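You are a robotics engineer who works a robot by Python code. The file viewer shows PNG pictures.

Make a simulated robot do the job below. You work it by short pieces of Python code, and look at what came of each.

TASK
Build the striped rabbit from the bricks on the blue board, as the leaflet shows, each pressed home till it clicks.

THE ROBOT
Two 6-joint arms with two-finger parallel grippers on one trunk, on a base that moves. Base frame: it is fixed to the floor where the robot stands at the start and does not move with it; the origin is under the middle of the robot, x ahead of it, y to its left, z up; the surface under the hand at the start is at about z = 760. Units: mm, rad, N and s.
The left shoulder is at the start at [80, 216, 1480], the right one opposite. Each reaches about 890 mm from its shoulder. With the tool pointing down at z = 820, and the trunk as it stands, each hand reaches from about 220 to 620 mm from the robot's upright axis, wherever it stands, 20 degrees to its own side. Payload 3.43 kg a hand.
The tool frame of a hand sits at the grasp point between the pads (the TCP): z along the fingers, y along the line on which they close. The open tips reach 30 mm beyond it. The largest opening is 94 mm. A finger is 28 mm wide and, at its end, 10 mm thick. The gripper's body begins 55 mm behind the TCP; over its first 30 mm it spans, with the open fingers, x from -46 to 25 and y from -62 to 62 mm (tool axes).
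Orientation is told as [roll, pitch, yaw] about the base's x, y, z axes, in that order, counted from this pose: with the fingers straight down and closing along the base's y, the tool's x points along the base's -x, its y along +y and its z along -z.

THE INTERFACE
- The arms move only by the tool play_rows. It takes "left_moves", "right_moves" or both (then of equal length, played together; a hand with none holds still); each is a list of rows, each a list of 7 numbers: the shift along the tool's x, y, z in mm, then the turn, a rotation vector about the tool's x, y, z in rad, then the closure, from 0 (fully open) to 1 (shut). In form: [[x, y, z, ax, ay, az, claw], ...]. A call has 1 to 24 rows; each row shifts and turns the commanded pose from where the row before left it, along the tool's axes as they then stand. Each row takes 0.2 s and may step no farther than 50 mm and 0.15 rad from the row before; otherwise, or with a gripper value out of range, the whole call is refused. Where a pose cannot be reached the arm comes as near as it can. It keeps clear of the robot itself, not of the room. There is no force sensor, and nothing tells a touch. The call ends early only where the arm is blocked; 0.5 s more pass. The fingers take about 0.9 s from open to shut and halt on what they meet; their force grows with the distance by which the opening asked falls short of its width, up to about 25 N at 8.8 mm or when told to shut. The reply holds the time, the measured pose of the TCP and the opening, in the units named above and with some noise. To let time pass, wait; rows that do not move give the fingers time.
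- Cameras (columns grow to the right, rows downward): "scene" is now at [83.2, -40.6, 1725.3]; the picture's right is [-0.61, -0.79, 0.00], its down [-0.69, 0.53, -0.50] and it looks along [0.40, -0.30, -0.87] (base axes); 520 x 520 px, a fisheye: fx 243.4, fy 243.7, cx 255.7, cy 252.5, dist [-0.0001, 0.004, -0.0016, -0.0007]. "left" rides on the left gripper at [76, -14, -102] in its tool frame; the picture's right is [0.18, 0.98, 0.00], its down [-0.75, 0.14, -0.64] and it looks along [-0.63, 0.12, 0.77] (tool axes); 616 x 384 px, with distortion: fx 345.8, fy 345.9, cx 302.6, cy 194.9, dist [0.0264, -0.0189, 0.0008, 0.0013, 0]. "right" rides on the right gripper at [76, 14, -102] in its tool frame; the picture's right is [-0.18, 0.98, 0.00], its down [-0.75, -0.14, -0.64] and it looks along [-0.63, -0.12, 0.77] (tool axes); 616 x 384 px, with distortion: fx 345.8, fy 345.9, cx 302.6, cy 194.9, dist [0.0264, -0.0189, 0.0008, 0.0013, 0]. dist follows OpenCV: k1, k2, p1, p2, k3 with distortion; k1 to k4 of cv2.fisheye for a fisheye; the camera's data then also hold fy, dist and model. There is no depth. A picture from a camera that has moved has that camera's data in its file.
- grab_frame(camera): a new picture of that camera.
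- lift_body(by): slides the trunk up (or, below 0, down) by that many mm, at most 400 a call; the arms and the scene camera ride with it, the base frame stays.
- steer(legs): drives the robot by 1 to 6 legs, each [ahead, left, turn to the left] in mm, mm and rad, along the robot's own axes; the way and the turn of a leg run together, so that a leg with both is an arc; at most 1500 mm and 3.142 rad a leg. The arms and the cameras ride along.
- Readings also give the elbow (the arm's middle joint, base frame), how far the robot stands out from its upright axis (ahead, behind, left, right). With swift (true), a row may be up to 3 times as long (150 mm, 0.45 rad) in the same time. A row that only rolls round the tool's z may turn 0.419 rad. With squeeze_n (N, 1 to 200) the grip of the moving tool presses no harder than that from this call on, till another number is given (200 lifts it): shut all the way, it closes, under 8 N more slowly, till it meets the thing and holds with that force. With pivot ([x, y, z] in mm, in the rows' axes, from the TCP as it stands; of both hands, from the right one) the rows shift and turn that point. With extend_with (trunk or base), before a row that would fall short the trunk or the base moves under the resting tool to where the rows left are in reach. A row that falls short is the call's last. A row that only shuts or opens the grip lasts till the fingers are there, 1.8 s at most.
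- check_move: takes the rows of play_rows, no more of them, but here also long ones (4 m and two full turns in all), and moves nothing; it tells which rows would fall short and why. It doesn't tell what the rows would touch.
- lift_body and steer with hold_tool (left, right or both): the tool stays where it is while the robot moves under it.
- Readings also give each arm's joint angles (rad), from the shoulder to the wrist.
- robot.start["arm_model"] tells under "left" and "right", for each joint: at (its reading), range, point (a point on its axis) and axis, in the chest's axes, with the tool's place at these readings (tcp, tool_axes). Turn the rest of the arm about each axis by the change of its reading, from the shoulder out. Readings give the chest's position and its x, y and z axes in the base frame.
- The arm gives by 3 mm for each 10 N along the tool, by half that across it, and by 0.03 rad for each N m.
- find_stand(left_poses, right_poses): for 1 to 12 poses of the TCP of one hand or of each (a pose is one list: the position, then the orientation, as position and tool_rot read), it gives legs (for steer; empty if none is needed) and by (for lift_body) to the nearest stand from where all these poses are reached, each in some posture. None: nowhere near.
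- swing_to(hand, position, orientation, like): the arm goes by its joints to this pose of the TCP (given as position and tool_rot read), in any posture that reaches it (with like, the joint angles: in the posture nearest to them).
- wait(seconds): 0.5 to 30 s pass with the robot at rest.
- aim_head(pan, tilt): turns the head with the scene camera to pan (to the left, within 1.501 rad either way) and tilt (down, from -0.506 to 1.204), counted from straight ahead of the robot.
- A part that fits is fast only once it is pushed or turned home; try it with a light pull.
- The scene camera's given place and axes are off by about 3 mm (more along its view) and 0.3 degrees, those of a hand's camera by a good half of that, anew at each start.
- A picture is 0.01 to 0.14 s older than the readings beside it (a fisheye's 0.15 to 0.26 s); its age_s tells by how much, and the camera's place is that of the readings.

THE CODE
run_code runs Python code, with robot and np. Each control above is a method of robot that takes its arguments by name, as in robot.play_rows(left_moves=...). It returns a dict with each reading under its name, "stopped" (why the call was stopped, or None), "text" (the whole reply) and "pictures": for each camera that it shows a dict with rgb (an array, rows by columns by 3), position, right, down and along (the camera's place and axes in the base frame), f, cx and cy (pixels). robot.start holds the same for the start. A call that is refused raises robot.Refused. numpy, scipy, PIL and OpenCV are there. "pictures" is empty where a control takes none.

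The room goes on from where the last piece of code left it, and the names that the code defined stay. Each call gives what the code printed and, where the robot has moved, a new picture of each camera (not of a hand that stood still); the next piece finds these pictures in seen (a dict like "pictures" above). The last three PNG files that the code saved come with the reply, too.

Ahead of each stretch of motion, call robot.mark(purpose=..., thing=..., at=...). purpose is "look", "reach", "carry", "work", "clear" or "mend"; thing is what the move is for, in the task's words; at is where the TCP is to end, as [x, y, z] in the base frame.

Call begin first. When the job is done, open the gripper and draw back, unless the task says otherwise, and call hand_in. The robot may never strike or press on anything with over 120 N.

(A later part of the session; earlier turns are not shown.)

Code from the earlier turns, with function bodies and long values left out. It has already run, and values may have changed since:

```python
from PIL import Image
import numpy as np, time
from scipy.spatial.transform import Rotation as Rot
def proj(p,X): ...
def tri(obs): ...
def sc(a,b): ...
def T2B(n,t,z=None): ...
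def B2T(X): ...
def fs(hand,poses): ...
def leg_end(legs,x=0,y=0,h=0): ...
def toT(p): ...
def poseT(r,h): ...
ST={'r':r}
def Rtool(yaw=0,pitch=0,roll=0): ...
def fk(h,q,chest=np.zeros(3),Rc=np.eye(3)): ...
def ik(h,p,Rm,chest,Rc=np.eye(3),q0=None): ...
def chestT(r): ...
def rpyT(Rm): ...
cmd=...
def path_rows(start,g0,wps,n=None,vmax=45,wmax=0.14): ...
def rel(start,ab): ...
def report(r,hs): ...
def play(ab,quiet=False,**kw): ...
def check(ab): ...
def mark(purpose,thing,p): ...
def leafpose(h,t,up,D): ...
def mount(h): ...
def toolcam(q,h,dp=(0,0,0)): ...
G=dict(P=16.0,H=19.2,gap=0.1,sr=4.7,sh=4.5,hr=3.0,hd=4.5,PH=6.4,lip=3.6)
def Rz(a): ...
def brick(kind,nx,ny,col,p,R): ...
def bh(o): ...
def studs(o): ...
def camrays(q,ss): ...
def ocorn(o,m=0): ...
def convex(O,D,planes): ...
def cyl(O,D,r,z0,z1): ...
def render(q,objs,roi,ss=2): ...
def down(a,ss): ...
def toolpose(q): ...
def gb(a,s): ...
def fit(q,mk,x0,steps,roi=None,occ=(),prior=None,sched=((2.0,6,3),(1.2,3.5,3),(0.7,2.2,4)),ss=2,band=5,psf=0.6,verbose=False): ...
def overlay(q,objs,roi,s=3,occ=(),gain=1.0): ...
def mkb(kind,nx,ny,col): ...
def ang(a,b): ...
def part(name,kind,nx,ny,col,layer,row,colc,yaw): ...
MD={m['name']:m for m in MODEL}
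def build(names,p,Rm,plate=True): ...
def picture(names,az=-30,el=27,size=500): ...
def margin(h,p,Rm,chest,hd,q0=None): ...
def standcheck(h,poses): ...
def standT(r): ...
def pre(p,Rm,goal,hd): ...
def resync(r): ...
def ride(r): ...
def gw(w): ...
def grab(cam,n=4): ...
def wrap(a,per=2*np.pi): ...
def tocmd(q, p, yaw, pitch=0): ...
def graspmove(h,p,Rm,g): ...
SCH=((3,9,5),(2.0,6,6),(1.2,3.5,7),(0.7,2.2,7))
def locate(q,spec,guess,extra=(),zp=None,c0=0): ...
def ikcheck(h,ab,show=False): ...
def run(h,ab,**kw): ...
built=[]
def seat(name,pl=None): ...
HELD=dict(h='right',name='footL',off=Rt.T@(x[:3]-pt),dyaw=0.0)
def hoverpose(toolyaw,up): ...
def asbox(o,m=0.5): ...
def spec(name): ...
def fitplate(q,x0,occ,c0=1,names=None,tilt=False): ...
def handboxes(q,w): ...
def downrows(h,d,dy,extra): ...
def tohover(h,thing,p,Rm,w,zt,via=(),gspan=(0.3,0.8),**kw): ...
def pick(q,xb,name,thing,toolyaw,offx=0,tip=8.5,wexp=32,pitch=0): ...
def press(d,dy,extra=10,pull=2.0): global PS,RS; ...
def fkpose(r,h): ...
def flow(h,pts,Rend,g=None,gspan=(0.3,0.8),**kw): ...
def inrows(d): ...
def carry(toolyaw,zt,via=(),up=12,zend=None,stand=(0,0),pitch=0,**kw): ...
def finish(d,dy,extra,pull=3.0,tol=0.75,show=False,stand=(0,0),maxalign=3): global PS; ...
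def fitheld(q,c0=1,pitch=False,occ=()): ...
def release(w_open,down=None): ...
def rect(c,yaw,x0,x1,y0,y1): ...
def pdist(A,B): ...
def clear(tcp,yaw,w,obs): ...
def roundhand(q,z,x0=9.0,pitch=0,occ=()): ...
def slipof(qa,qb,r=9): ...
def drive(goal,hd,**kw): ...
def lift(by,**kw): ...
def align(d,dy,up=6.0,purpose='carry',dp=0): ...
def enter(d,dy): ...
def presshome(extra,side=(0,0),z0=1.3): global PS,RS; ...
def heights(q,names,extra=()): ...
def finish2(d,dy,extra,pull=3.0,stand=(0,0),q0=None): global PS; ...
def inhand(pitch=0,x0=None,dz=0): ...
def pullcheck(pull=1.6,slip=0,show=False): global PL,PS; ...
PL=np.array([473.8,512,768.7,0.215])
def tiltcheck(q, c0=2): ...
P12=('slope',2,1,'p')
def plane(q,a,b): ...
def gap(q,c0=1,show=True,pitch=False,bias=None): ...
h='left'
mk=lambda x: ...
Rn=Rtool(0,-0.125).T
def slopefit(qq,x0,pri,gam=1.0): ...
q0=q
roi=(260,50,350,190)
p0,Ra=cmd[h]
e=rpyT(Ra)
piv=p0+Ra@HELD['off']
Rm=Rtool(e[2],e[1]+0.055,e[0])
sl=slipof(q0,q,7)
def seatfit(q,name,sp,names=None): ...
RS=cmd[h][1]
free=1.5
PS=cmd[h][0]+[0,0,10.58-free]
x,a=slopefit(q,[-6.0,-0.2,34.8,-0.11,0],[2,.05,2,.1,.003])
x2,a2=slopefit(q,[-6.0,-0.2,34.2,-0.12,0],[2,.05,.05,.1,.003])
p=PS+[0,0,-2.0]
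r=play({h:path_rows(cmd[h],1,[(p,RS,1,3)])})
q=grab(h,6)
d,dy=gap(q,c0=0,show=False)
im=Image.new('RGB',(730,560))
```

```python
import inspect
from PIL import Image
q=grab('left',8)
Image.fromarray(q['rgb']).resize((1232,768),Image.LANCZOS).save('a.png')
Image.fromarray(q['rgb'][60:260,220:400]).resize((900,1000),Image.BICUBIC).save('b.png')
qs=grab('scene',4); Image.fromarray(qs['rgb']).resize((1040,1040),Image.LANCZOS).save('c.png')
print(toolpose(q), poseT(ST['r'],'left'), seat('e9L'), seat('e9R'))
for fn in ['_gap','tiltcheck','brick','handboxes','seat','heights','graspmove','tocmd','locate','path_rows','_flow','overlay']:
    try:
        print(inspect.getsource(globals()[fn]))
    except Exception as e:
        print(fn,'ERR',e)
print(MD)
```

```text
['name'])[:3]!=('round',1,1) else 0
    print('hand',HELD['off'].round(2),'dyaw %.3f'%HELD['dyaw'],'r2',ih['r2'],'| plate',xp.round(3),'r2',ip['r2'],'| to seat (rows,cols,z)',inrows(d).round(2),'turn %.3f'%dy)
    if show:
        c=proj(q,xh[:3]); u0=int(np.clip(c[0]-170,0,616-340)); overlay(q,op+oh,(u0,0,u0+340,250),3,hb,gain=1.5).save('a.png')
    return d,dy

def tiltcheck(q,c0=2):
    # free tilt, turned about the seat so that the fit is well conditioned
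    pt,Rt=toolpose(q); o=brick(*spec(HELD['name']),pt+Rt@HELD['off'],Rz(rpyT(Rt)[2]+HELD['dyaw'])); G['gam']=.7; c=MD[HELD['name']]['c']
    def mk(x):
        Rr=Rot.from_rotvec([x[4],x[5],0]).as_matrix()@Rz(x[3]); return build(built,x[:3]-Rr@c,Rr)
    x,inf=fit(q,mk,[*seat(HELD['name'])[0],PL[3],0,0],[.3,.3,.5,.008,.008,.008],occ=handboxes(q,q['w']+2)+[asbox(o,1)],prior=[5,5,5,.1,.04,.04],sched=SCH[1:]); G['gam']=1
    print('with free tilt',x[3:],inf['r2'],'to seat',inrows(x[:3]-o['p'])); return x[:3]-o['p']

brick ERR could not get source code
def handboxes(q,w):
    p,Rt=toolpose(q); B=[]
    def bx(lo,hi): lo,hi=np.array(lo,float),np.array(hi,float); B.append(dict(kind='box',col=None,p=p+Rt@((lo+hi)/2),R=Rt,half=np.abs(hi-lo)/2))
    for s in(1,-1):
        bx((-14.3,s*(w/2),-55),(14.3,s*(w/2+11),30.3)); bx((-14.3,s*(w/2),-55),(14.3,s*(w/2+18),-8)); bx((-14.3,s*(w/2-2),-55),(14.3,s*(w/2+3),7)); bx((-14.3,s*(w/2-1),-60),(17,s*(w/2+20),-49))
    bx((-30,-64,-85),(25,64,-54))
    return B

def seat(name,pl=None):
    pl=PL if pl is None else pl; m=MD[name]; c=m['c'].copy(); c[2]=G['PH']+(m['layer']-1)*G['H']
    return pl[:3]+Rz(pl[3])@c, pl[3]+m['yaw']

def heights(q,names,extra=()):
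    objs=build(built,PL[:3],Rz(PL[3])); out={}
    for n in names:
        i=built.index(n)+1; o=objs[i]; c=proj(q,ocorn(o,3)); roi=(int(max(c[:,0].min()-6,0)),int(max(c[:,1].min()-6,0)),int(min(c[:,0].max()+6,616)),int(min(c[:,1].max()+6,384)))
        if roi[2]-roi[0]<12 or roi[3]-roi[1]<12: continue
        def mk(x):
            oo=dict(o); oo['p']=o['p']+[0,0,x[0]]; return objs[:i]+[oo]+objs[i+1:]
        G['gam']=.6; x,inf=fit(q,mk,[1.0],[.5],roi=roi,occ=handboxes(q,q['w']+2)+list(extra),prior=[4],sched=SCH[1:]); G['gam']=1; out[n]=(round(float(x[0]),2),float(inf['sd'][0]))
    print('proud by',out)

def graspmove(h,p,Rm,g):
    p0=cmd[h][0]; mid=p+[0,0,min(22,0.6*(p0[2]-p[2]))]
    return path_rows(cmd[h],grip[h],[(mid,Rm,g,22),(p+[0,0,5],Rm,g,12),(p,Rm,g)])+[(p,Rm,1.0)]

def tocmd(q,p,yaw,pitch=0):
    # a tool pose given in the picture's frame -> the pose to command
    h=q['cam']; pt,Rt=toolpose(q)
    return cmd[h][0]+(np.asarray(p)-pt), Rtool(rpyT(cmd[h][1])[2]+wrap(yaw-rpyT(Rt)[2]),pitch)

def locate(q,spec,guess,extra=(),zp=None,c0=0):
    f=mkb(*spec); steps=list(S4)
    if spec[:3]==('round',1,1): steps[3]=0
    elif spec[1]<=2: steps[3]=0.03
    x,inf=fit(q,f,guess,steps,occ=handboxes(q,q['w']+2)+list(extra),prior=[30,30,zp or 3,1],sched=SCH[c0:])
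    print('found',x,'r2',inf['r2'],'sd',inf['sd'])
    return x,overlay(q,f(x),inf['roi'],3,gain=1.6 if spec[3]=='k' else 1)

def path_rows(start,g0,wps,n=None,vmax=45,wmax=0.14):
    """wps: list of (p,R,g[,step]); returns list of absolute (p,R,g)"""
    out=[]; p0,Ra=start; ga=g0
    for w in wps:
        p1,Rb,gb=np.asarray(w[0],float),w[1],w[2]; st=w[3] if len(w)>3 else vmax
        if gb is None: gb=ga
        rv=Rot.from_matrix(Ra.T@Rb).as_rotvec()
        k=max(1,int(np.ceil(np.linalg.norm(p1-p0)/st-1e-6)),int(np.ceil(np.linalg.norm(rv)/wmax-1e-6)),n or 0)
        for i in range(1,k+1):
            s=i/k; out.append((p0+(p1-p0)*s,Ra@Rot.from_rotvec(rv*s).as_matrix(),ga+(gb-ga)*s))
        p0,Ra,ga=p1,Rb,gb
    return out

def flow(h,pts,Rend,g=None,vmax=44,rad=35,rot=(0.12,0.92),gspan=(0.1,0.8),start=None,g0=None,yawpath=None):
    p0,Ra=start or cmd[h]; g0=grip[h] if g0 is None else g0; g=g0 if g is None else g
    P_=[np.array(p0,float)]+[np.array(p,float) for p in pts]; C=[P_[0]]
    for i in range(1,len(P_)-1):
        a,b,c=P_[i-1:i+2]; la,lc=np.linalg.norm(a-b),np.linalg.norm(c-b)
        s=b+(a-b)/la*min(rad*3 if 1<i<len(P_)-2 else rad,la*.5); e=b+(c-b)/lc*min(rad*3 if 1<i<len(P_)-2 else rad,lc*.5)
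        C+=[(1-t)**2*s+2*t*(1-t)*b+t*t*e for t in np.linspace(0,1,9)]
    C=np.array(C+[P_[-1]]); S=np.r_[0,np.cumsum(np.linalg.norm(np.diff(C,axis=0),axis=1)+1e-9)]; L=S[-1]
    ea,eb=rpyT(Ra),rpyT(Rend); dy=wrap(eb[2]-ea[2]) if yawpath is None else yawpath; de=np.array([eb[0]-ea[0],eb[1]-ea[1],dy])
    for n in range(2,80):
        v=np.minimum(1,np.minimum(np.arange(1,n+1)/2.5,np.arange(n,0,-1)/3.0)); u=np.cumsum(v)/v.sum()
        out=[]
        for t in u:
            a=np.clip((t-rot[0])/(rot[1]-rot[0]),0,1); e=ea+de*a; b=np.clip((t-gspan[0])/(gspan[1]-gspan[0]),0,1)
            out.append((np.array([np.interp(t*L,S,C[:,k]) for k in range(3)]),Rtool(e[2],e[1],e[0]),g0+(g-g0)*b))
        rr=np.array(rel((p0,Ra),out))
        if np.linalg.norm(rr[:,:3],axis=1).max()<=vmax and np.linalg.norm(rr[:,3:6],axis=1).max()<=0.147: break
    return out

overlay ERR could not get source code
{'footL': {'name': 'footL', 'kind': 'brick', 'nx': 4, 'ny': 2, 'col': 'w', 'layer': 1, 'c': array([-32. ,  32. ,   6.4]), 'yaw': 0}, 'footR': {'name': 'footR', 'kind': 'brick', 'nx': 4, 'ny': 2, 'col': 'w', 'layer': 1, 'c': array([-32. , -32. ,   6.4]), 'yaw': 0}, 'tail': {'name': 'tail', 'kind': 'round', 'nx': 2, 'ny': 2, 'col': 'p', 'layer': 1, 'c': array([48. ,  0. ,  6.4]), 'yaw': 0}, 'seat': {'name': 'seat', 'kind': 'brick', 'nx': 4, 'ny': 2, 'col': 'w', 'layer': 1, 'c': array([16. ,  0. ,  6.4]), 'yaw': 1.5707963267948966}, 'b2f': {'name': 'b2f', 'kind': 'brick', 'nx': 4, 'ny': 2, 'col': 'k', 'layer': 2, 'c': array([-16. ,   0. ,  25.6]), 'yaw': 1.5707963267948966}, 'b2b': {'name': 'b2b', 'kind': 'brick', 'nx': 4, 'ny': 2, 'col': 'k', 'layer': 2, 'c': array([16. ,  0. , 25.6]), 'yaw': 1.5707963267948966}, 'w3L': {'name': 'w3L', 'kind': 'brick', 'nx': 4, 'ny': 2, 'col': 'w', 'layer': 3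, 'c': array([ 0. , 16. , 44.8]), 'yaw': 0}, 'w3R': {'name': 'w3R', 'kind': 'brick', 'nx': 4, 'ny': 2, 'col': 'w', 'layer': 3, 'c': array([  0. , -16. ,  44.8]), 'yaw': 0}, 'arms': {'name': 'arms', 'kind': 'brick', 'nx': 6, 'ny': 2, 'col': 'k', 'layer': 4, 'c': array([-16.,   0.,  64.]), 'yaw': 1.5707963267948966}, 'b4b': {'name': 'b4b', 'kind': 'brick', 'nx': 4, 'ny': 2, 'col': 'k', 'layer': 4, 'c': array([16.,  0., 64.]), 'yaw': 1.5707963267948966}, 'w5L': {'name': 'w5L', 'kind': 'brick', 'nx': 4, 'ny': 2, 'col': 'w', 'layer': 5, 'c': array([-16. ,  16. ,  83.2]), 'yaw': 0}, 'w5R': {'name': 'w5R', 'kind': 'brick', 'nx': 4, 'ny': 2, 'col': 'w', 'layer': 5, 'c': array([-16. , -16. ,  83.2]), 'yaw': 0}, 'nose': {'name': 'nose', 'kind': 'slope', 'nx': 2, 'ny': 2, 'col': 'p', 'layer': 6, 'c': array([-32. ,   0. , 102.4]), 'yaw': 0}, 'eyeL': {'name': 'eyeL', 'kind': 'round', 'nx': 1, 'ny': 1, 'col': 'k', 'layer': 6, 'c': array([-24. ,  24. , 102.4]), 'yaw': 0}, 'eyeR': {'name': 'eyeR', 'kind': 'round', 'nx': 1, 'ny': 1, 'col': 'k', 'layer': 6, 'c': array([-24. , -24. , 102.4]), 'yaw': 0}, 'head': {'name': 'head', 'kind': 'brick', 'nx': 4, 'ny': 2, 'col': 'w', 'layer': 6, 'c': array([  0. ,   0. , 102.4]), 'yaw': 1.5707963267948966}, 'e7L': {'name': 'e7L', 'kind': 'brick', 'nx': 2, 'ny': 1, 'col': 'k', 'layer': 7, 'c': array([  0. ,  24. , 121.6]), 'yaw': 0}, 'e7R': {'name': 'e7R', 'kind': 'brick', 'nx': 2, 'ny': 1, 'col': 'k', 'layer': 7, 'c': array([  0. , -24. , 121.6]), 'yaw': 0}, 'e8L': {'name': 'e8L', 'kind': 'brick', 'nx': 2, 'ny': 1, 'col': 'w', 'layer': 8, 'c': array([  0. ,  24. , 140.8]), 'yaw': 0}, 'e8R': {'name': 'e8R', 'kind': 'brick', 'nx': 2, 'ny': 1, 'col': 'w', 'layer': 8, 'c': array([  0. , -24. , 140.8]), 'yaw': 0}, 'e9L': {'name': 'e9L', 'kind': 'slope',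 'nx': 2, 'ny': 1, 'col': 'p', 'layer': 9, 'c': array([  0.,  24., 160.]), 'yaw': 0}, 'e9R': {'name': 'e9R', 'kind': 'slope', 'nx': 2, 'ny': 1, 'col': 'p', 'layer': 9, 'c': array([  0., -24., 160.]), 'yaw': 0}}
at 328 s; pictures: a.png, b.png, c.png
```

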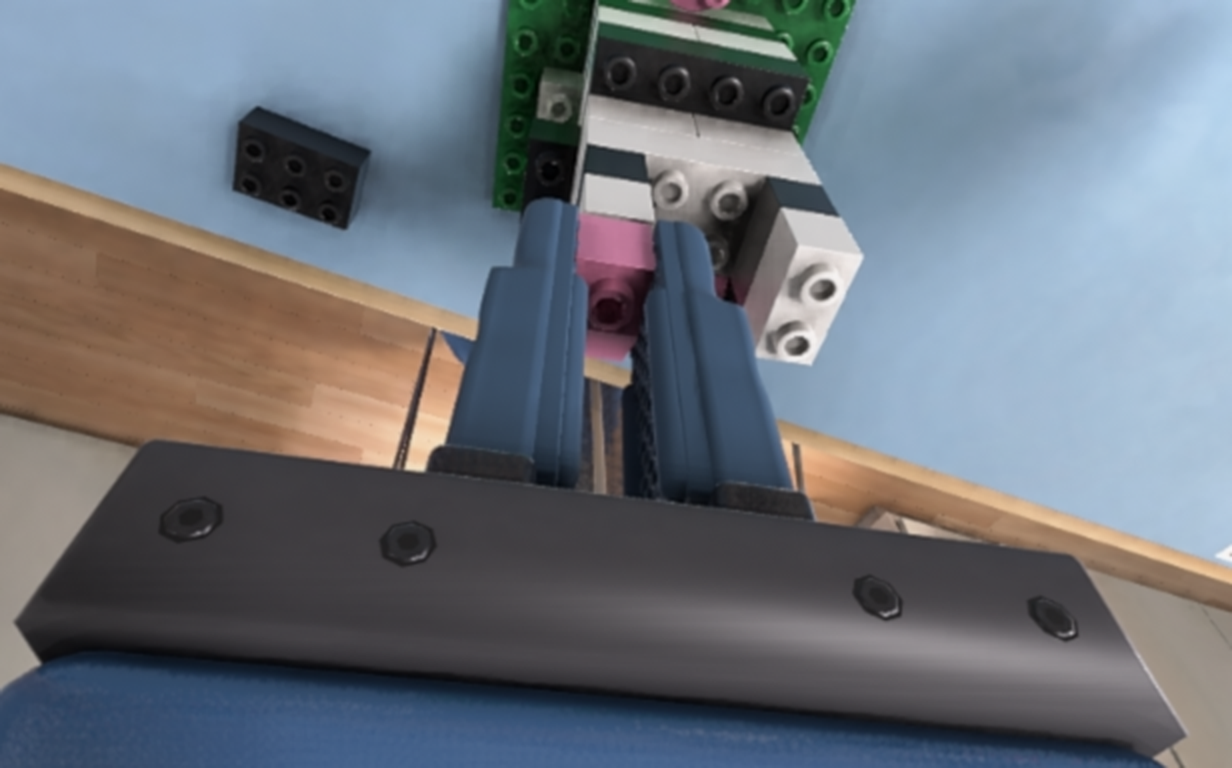

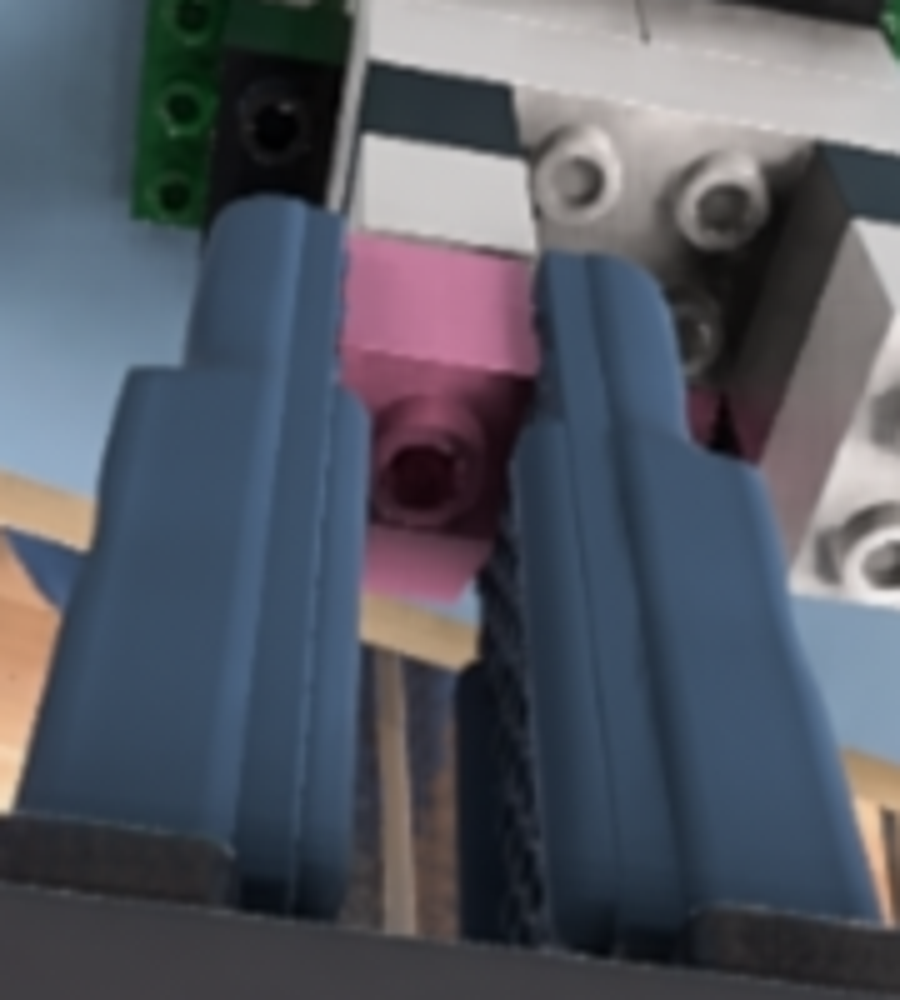

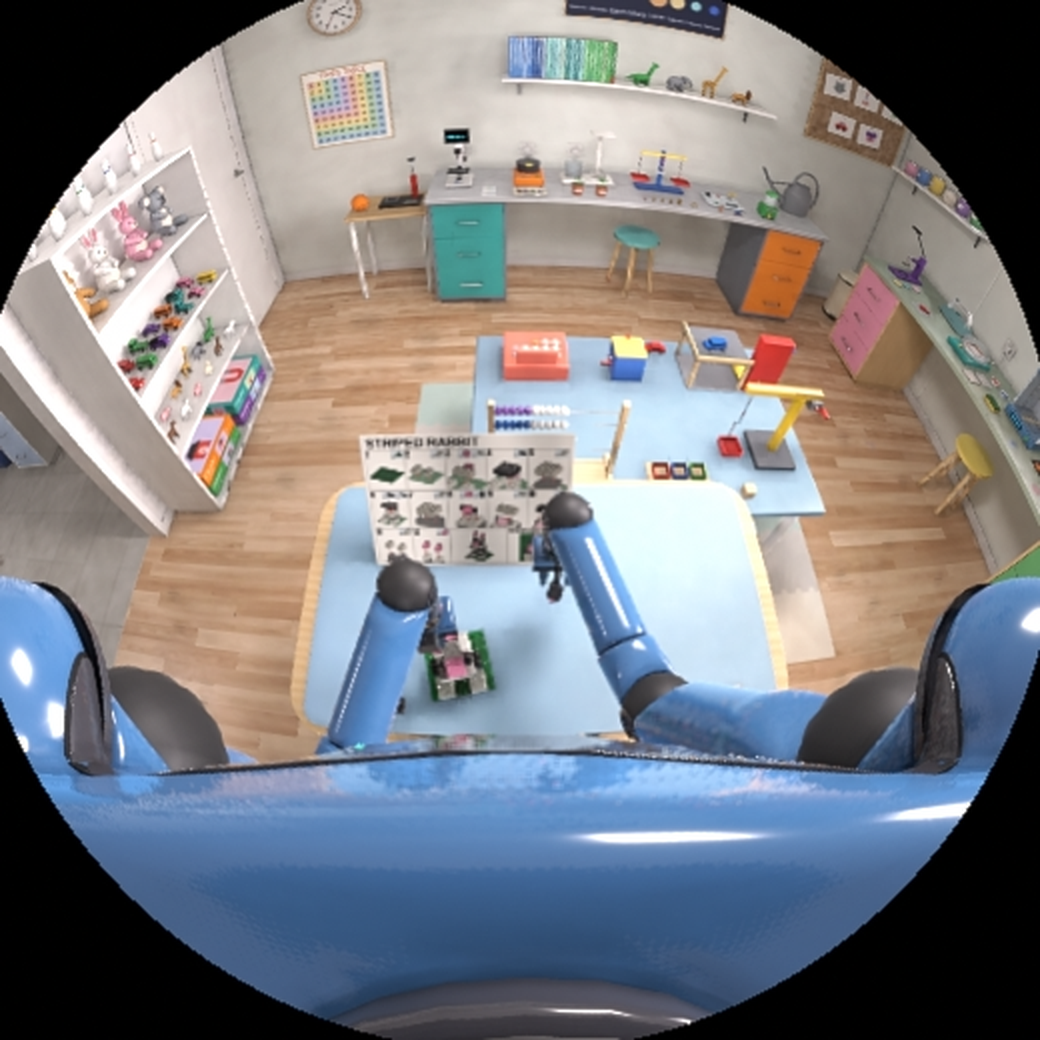

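```python
print(Rn, rpyT(cmd['left'][1]))
x,im=slopefit(q,[-5.4,-0.15,33.5,0.13,0],[3,1,3,.1,.02]); im.save('a.png')
x2,im=slopefit(q,[-5.4,-0.15,33.5,-0.13,0],[3,1,3,.1,.02]); im.save('b.png')
```

```text
[[-0.992  0.    -0.125]
 [ 0.     1.     0.   ]
 [ 0.125  0.    -0.992]] [-0.    -0.007 -2.93 ]
[-5.173 -0.68  32.514  0.081  0.003] 0.082 [0.735 0.378 1.115 0.018 0.019]
[-5.977  0.091 33.777 -0.151  0.006] 0.638 [0.218 0.111 0.397 0.004 0.008]
at 328 s; pictures: a.png, b.png
```

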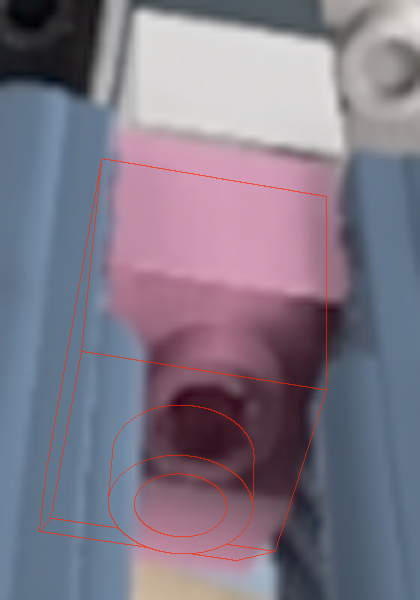

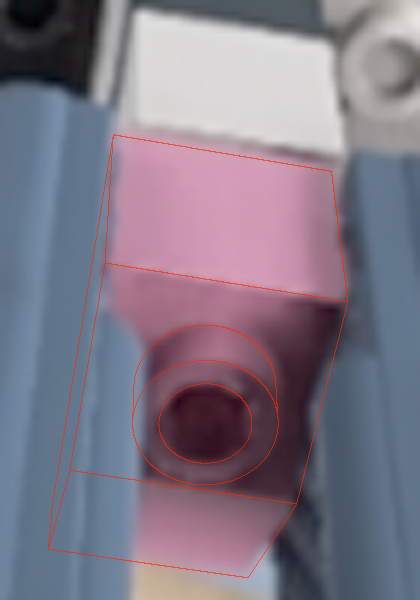

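```python
HELD['off']=np.array([-5.3,-0.1,33.5])
d,dy=gap(q,c0=0,show=False); print(toolpose(q)[0],fkpose(ST['r'],'left')[0]); q_rim=q; d_rim=d.copy()
```

```text
hand [-5.3 -0.1 33.5] dyaw -3.142 r2 fixed | plate [474.708 511.597 769.236   0.218] r2 0.791 | to seat (rows,cols,z) [-0.04 -1.12 -2.9 ] turn 0.001
with free tilt [ 0.218  0.    -0.001] 0.792 to seat [-0.14  -1.161 -3.035]
[474.514 537.425 965.627] 474.42707491194267
at 328 s; pictures: none, as the robot has not moved
```

```python
h='left'; p0,Ra=cmd[h]; e=rpyT(Ra); Rm=Rtool(e[2],0.005)
p1=np.array([p0[0],p0[1],966.0]); p2=np.array([p0[0]+d[0],p0[1]+d[1],967.0])
mark('mend','pink 1x2 slope brick',p2)
play({h:[(p1,Ra,1.0),(p2,Rm,1.0)]},quiet=True)
q=grab(h,6); d,dy=gap(q,c0=0,show=False); print(toolpose(q)[0],fkpose(ST['r'],'left'),cmd[h][0])
x2,im=slopefit(q,[-5.4,-0.15,33.5,-0.13,0],[3,1,3,.1,.02]); im.save('b.png')
```

```text
hand [-5.3 -0.1 33.5] dyaw -3.142 r2 fixed | plate [474.687 510.912 768.932   0.218] r2 0.793 | to seat (rows,cols,z) [-0.18 -0.11 -5.67] turn 0.002
with free tilt [ 0.218  0.001 -0.001] 0.796 to seat [-0.361 -0.197 -5.933]
[474.671 535.742 968.122] [473.737 536.467 967.879] [473.724 536.819 967.   ]
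[-5.093 -0.084 32.825 -0.14   0.001] 0.655 [0.215 0.103 0.395 0.004 0.008]
at 328 s; pictures: scene, left, b.png
```

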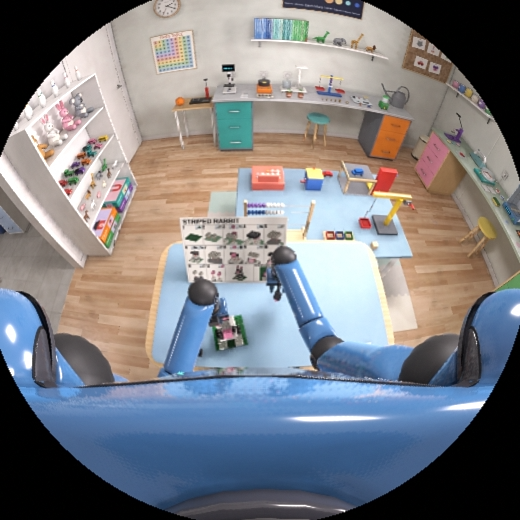

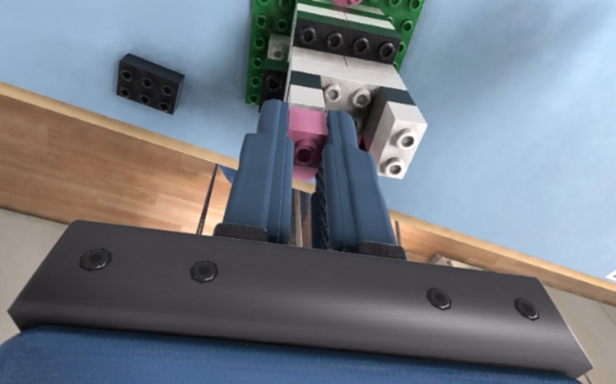

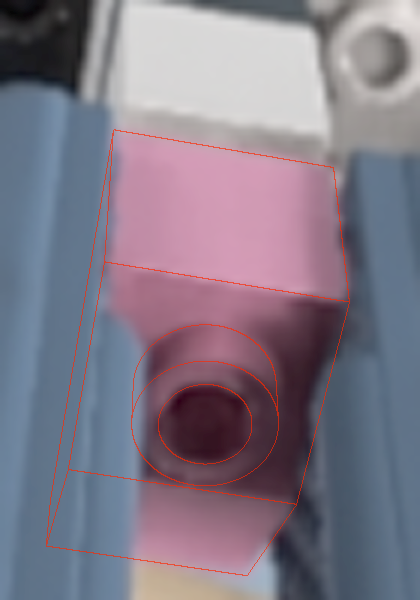

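```python
HELD['off']=np.array([-5.2,-0.1,33.1])
lat=Rz(PL[3])@[-0.45,-0.15,0]
p0,Ra=cmd[h]; e=rpyT(Ra); Rm=Rtool(e[2]+0.002,0.012); p1=p0+lat+[0,0,-6.3+1.3]
mark('work','pink 1x2 slope brick',p1)
play({h:path_rows(cmd[h],1,[(p1,Rm,1,8)])},quiet=True)
q=grab(h,6); d,dy=gap(q,c0=0,show=False); print(toolpose(q)[0],fkpose(ST['r'],'left'),cmd[h][0])
x2,im=slopefit(q,[-5.2,-0.15,33.1,-0.13,0],[3,1,3,.1,.02]); im.save('b.png')
```

```text
hand [-5.2 -0.1 33.1] dyaw -3.142 r2 fixed | plate [473.273 510.635 769.9     0.217] r2 0.788 | to seat (rows,cols,z) [-0.38  0.63 -3.27] turn 0.002
with free tilt [ 0.217  0.    -0.002] 0.791 to seat [-0.561  0.584 -3.51 ]
[473.211 534.778 966.337] [473.936 535.453 965.221] [473.317 536.576 962.   ]
[-3.063 -0.352 30.515 -0.117  0.005] 0.629 [0.188 0.101 0.325 0.003 0.008]
at 329 s; pictures: scene, b.png
```

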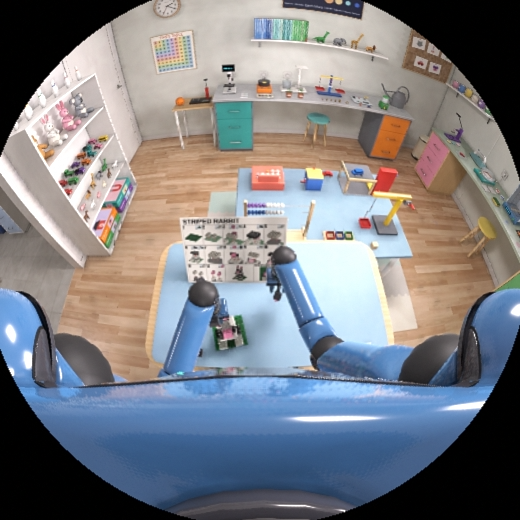

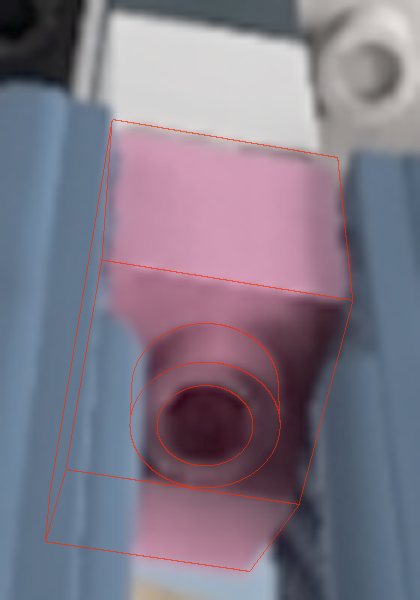

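```python
lat=Rz(PL[3])@[-0.6,0.9,0]
p0,Ra=cmd[h]; p1=p0+lat+[0,0,0.5]
mark('work','pink 1x2 slope brick',p1)
play({h:path_rows(cmd[h],1,[(p1,Ra,1,8)])},quiet=True)
q=grab(h,6); d,dy=gap(q,c0=0,show=False); print(toolpose(q)[0],fkpose(ST['r'],'left'),cmd[h][0])
Image.fromarray(q['rgb'][75:190,265:345]).resize((640,920),Image.BICUBIC).save('b.png')
```

```text
hand [-5.2 -0.1 33.1] dyaw -3.142 r2 fixed | plate [473.282 510.698 769.88    0.217] r2 0.789 | to seat (rows,cols,z) [-0.25  0.7  -3.28] turn 0.002
with free tilt [ 0.217 -0.    -0.001] 0.791 to seat [-0.357  0.693 -3.427]
[473.094 534.751 966.327] [474.26  535.219 965.104] [472.537 537.325 962.5  ]
at 329 s; pictures: scene, b.png
```

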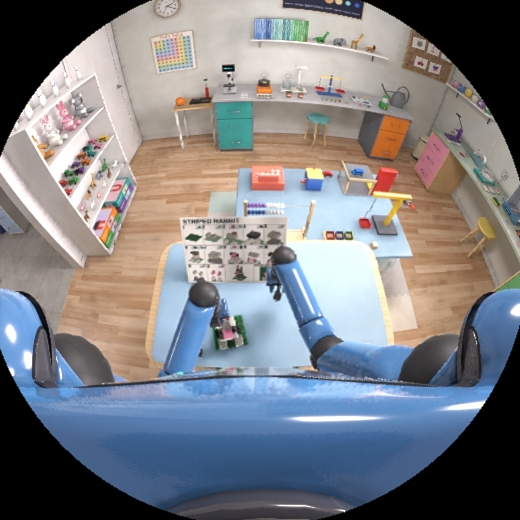

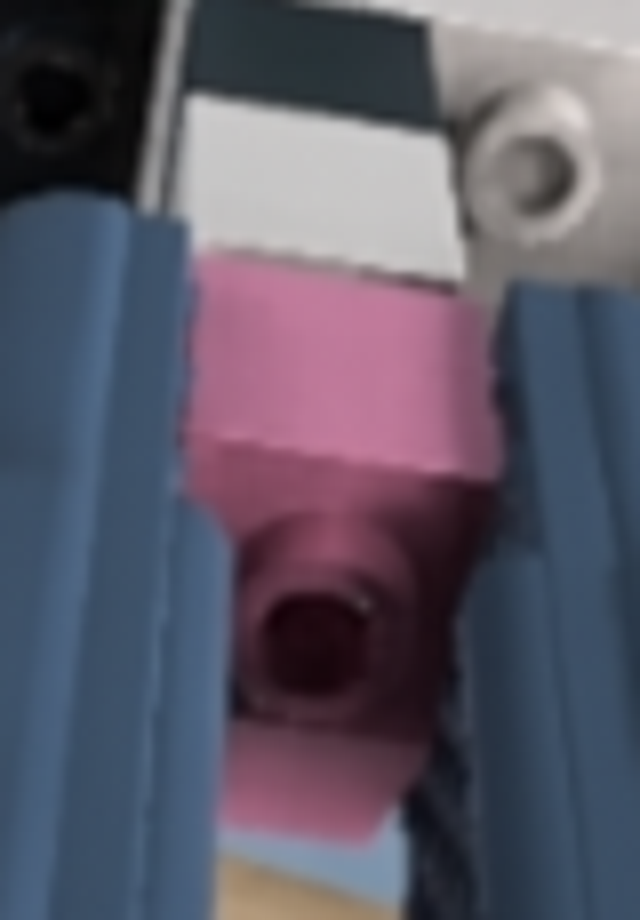

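```python
q=grab(h,12); pt,Rt=toolpose(q)
so=build(built,PL[:3],Rz(PL[3])); oh=[brick(*P12,pt+Rt@HELD['off'],Rz(rpyT(Rt)[2]+HELD['dyaw']))]
overlay(q,so+oh,(262,70,352,185),9,handboxes(q,q['w']+2)).save('a.png')
s,yw=seat('e9L')
# brightness profiles across the seam
from scipy.ndimage import map_coordinates
def prof(q,P0,P1,n=60):
    P_=np.linspace(P0,P1,n); uv=proj(q,P_); return uv,np.stack([map_coordinates(q['rgb'][...,k].astype(float),[uv[:,1],uv[:,0]],order=3) for k in range(3)],1)
import matplotlib
```

```text
Traceback (most recent call last):
  File "code131", line 9, in <module>
    import matplotlib
ModuleNotFoundError: No module named 'matplotlib'
at 329 s; pictures: a.png
```

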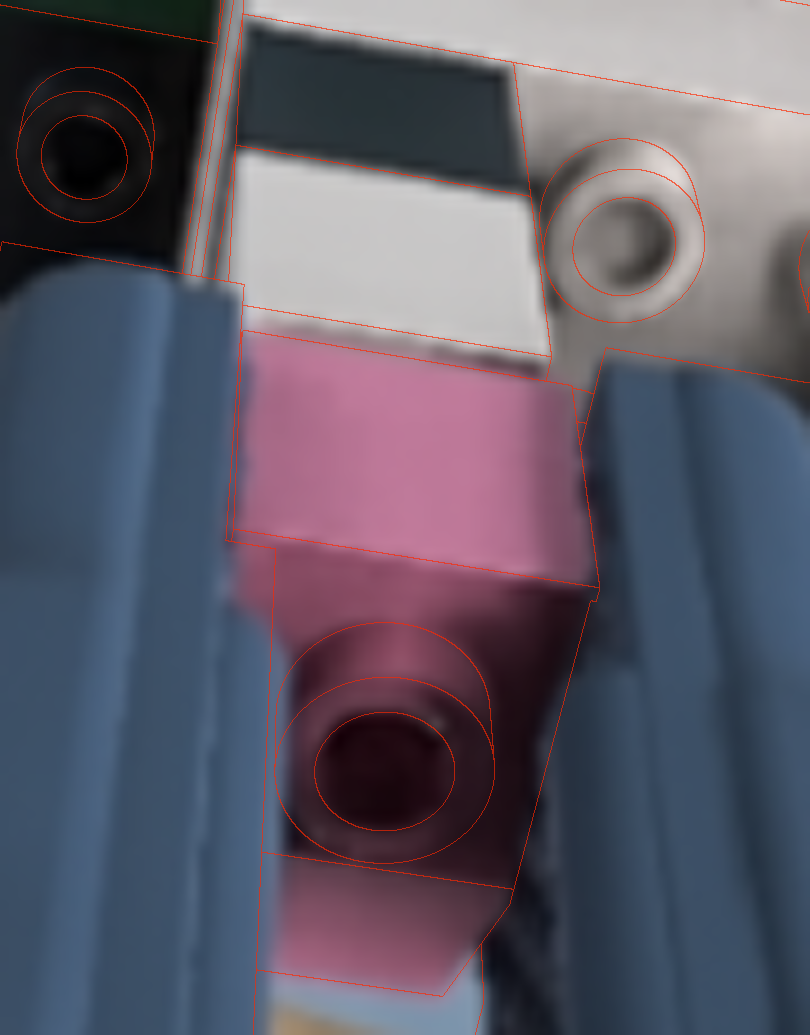

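```python
from scipy.ndimage import map_coordinates
def prof(q,P0,P1,n=60):
    P_=np.linspace(P0,P1,n); uv=proj(q,P_); return uv,np.stack([map_coordinates(q['rgb'][...,k].astype(float),[uv[:,1],uv[:,0]],order=3) for k in range(3)],1)
s,yw=seat('e9L'); Rp=Rz(PL[3])
zs=np.arange(-24,28,1.0)
out=[]
for y in(-4,0,4):
    uv,c=prof(q,s+Rp@[15.9,y,zs[0]],s+Rp@[15.9,y,zs[-1]],len(zs)); out.append(c)
for i,z in enumerate(zs): print(z,[o[i].round().astype(int).tolist() for o in out])
```

```text
-24.0 [[45, 54, 59], [42, 52, 57], [43, 52, 57]]
-23.0 [[45, 54, 59], [43, 52, 57], [44, 53, 58]]
-22.0 [[46, 54, 60], [41, 50, 55], [45, 53, 58]]
-21.0 [[41, 48, 53], [42, 50, 54], [42, 49, 54]]
-20.0 [[56, 61, 64], [66, 72, 75], [59, 65, 68]]
-19.0 [[118, 120, 121], [126, 128, 130], [109, 112, 114]]
-18.0 [[189, 189, 189], [181, 180, 182], [168, 168, 169]]
-17.0 [[204, 203, 203], [202, 200, 201], [197, 196, 196]]
-16.0 [[201, 200, 200], [201, 200, 200], [201, 200, 200]]
-15.0 [[200, 199, 199], [200, 199, 199], [199, 198, 199]]
-14.0 [[200, 199, 199], [200, 199, 199], [200, 198, 198]]
-13.0 [[200, 199, 199], [200, 199, 199], [200, 198, 198]]
-12.0 [[199, 198, 198], [200, 198, 199], [199, 198, 198]]
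-11.0 [[199, 198, 198], [199, 198, 198], [199, 197, 197]]
-10.0 [[199, 198, 198], [200, 198, 198], [198, 197, 197]]
-9.0 [[199, 198, 198], [200, 198, 198], [198, 197, 197]]
-8.0 [[199, 197, 197], [200, 199, 198], [198, 196, 196]]
-7.0 [[199, 197, 197], [199, 198, 198], [198, 197, 197]]
-6.0 [[198, 196, 196], [199, 198, 198], [197, 196, 196]]
-5.0 [[197, 196, 196], [198, 196, 197], [196, 195, 194]]
-4.0 [[196, 195, 195], [198, 196, 195], [196, 194, 194]]
-3.0 [[195, 194, 194], [197, 195, 194], [195, 193, 193]]
-2.0 [[194, 193, 193], [196, 194, 194], [195, 193, 193]]
-1.0 [[196, 194, 194], [201, 198, 198], [196, 193, 193]]
0.0 [[199, 193, 193], [193, 188, 187], [188, 182, 183]]
1.0 [[144, 131, 134], [159, 147, 149], [159, 146, 149]]
2.0 [[126, 97, 109], [157, 130, 139], [154, 126, 136]]
3.0 [[166, 118, 140], [176, 130, 149], [173, 124, 145]]
4.0 [[185, 125, 152], [186, 126, 154], [184, 121, 150]]
5.0 [[189, 122, 153], [191, 123, 154], [186, 120, 150]]
6.0 [[189, 120, 153], [191, 122, 155], [185, 118, 149]]
7.0 [[189, 120, 152], [191, 122, 155], [180, 114, 144]]
8.0 [[187, 119, 151], [191, 122, 154], [175, 111, 141]]
9.0 [[186, 119, 150], [192, 122, 154], [175, 110, 141]]
10.0 [[186, 118, 150], [190, 120, 153], [174, 109, 139]]
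11.0 [[186, 118, 149], [190, 120, 152], [172, 108, 139]]
12.0 [[186, 119, 150], [189, 121, 152], [172, 107, 138]]
13.0 [[186, 119, 150], [190, 120, 152], [173, 108, 139]]
14.0 [[186, 118, 149], [190, 121, 153], [174, 109, 139]]
15.0 [[184, 116, 147], [190, 120, 153], [175, 110, 139]]
16.0 [[184, 115, 147], [190, 120, 153], [174, 109, 139]]
17.0 [[184, 116, 148], [190, 121, 153], [173, 107, 138]]
18.0 [[184, 116, 147], [191, 121, 153], [173, 108, 139]]
19.0 [[182, 114, 146], [190, 121, 152], [173, 109, 139]]
20.0 [[183, 114, 146], [191, 122, 153], [175, 110, 140]]
21.0 [[184, 117, 147], [192, 122, 153], [179, 113, 143]]
22.0 [[163, 100, 127], [172, 105, 133], [159, 95, 123]]
23.0 [[125, 70, 92], [146, 81, 107], [135, 74, 99]]
24.0 [[110, 61, 80], [145, 81, 106], [135, 75, 99]]
25.0 [[97, 55, 70], [145, 82, 106], [134, 75, 98]]
26.0 [[77, 41, 56], [144, 81, 105], [131, 72, 95]]
27.0 [[62, 32, 43], [143, 81, 104], [127, 70, 92]]
at 329 s; pictures: none, as the robot has not moved
```

```python
HELD['off']=np.array([-4.8,-0.15,32.4])
p0,Ra=cmd[h]; p1=np.array([472.45,537.1,967.0]); p2=np.array([472.45,537.1,961.7])
mark('mend','pink 1x2 slope brick',p2)
play({h:[(p1,Ra,1.0),(p1,Ra,1.0),(p2+[0,0,2.5],Ra,1.0),(p2,Ra,1.0)]},quiet=True)
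q=grab(h,8); d,dy=gap(q,c0=0,show=False); print(toolpose(q)[0],fkpose(ST['r'],'left'),cmd[h][0])
def seam(q,name='e9L',side=1):
    s,yw=seat(name); Rp=Rz(PL[3]); zs=np.arange(-3,27,1.0)
    c=np.mean([prof(q,s+Rp@[15.9*side,y,zs[0]],s+Rp@[15.9*side,y,zs[-1]],len(zs))[1] for y in(-3,0,3)],0)
    print(' '.join('%d:%d/%d'%(z,a[0],a[1]) for z,a in zip(zs,c)))
seam(q); pt,Rt=toolpose(q)
so=build(built,PL[:3],Rz(PL[3])); oh=[brick(*P12,pt+Rt@HELD['off'],Rz(rpyT(Rt)[2]+HELD['dyaw']))]
overlay(q,so+oh,(262,70,352,185),9,handboxes(q,q['w']+2)).save('a.png')
```

```text
hand [-4.8  -0.15 32.4 ] dyaw -3.142 r2 fixed | plate [475.112 510.862 768.896   0.214] r2 0.797 | to seat (rows,cols,z) [ 0.43  0.14 -2.87] turn -0.000
with free tilt [ 0.214  0.    -0.   ] 0.798 to seat [ 0.369  0.11  -2.971]
[473.876 535.215 964.226] [472.967 535.222 963.502] [472.45 537.1  961.7 ]
-3:194/192 -2:194/192 -1:197/194 0:188/184 1:157/151 2:141/129 3:151/126 4:169/126 5:181/123 6:186/120 7:186/119 8:186/119 9:185/118 10:184/118 11:182/116 12:182/116 13:182/115 14:182/115 15:182/115 16:181/115 17:181/115 18:181/115 19:181/115 20:181/114 21:180/113 22:183/116 23:162/97 24:135/75 25:130/73 26:122/68
at 330 s; pictures: scene, a.png
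```

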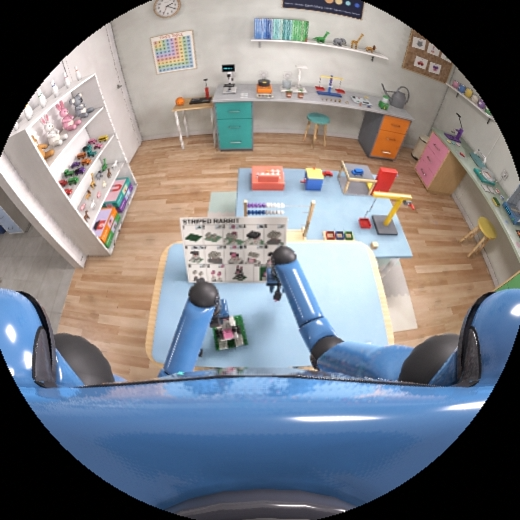

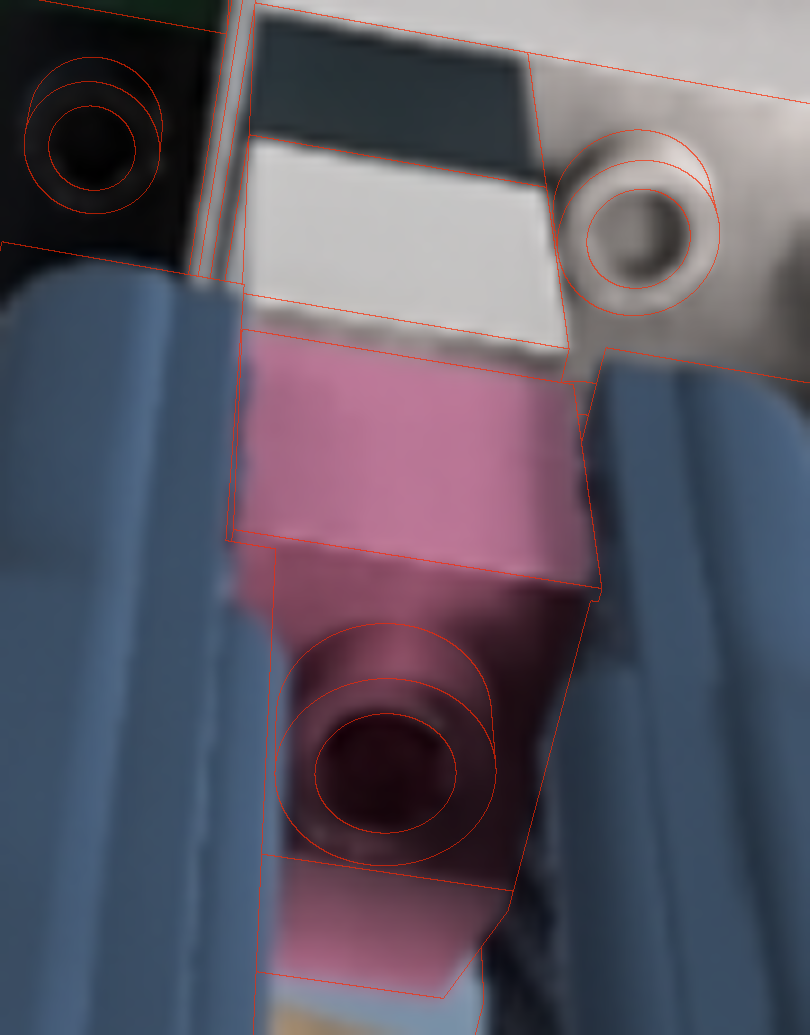

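```python
p0,Ra=cmd[h]; e=rpyT(Ra); Rm=Rtool(e[2],-0.03)
sh=Rz(PL[3])@[1.0,-0.6,0]
p0b=p0+[0,0,0.3]; top=np.array([p0[0]+sh[0],p0[1]+sh[1],987.8])
mark('mend','pink 1x2 slope brick',top)
rows=[(p0b,Ra,1.0),(p0b,Ra,gw(26))]+path_rows((p0b,Ra),gw(26),[(top,Rm,gw(26),14)])+[(top,Rm,1.0)]
run(h,rows,quiet=True)
q=grab(h,8); print(ST['r']['left_gripper_width'],toolpose(q)[0],fkpose(ST['r'],'left'),cmd[h][0])
G['gam']=.7; xp,ip,op=fitplate(q,PL,handboxes(q,q['w']+2),c0=0); G['gam']=1; PL=xp; print(PL,ip['r2'])
s,yw=seat('e9L'); pt,Rt=toolpose(q); print('seat in tool',Rt.T@(s-pt),'stud top (2.9 up) in tool',Rt.T@(s+Rz(yw)@[8,0,23.7+2.9]-pt))
seam(q)
so=build(built,PL[:3],Rz(PL[3])); oh=[brick(*P12,s+[0,0,2.9],Rz(yw))]
overlay(q,so+oh,(262,50,362,175),8,handboxes(q,q['w']+2)).save('a.png')
```

```text
ik left: rows 5 miss 0.0 elbow z 1125 j4 min 2.06 j6 min -1.93 j7 -2.60..-2.59
0.1 [474.292 533.766 989.971] [474.947 534.16  988.595] [473.555 536.726 987.8  ]
[473.757 510.424 769.665   0.215] 0.764
seat in tool [-3.94  -1.623 60.421] stud top (2.9 up) in tool [ 3.37  -1.48  33.623]
-3:202/201 -2:202/201 -1:205/203 0:205/201 1:191/184 2:177/164 3:180/154 4:188/146 5:194/136 6:199/131 7:201/130 8:202/130 9:201/129 10:201/129 11:200/128 12:199/128 13:199/127 14:198/126 15:198/126 16:197/125 17:197/126 18:196/124 19:195/124 20:194/124 21:194/123 22:194/125 23:174/118 24:120/90 25:79/76 26:65/77
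at 333 s; pictures: scene, left, a.png
```

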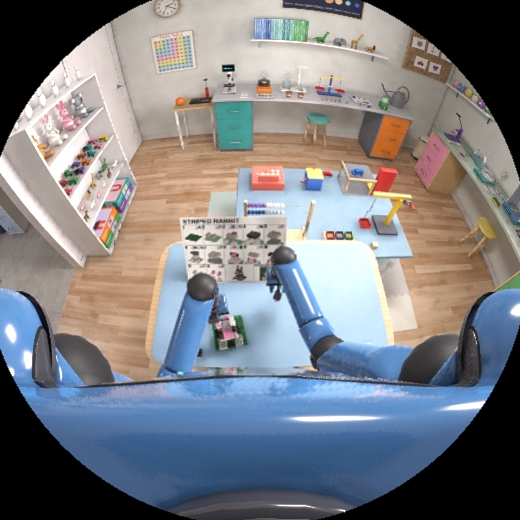

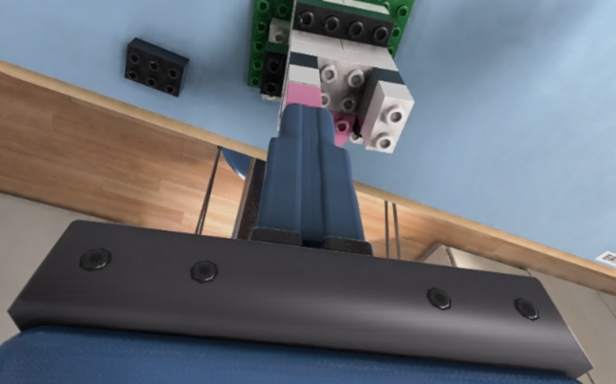

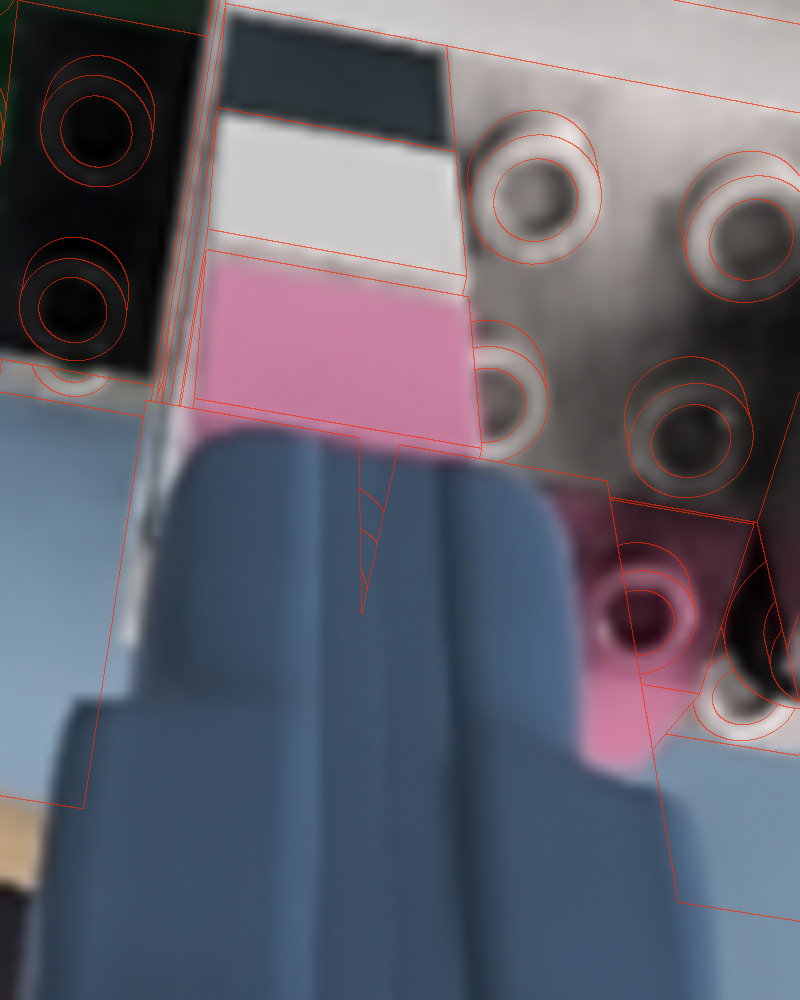

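```python
p0,Ra=cmd[h]; sh=Rz(PL[3])@[0,1.4,0]; p1=p0+sh+[0,0,-2.3]; p2=p1.copy(); p2[2]=968.5
mark('work','pink 1x2 slope brick',[p2[0],p2[1],982])
play({h:path_rows(cmd[h],1,[(p1,Ra,1,8),(p2,Ra,1,2.9)])},quiet=True)
q=grab(h,8); print(ST['r']['left_gripper_width'],toolpose(q)[0],fkpose(ST['r'],'left'),cmd[h][0])
def look9(q,name,g=0,roi=None):
    global PL
    h=q['cam']; G['gam']=.7; xp,ip,op=fitplate(q,PL,handboxes(q,q['w']+2),c0=0); G['gam']=1; PL=xp; print(PL,ip['r2'])
    s,yw=seat(name); pt,Rt=toolpose(q); print('seat in tool',Rt.T@(s-pt),'stud top (home) in tool',Rt.T@(s+Rz(yw)@[8,0,23.7]-pt))
    so=build([n for n in built if n!=name],PL[:3],Rz(PL[3])); oh=[brick(*P12,s+[0,0,g],Rz(yw))]
    c=proj(q,s+[0,0,10]); roi=roi or (int(c[0]-50),int(max(c[1]-60,0)),int(c[0]+50),int(c[1]+55))
    overlay(q,so+oh,roi,8,handboxes(q,q['w']+2)).save('a.png')
look9(q,'e9L'); seam(q)
```

```text
0.1 [474.725 537.061 981.037] [471.985 536.922 981.608] [473.256 538.094 968.5  ]
[474.823 510.956 767.629   0.213] 0.794
seat in tool [-4.732  1.007 53.486] stud top (home) in tool [ 2.959  1.253 29.685]
-3:206/203 -2:207/202 -1:213/203 0:218/196 1:209/169 2:198/140 3:201/132 4:204/131 5:204/130 6:204/130 7:203/129 8:203/129 9:202/128 10:201/128 11:201/127 12:200/127 13:198/126 14:197/125 15:191/126 16:165/118 17:106/85 18:66/68 19:57/71 20:55/73 21:54/73 22:55/73 23:55/73 24:55/72 25:55/73 26:55/73
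at 334 s; pictures: scene, left, a.png
```

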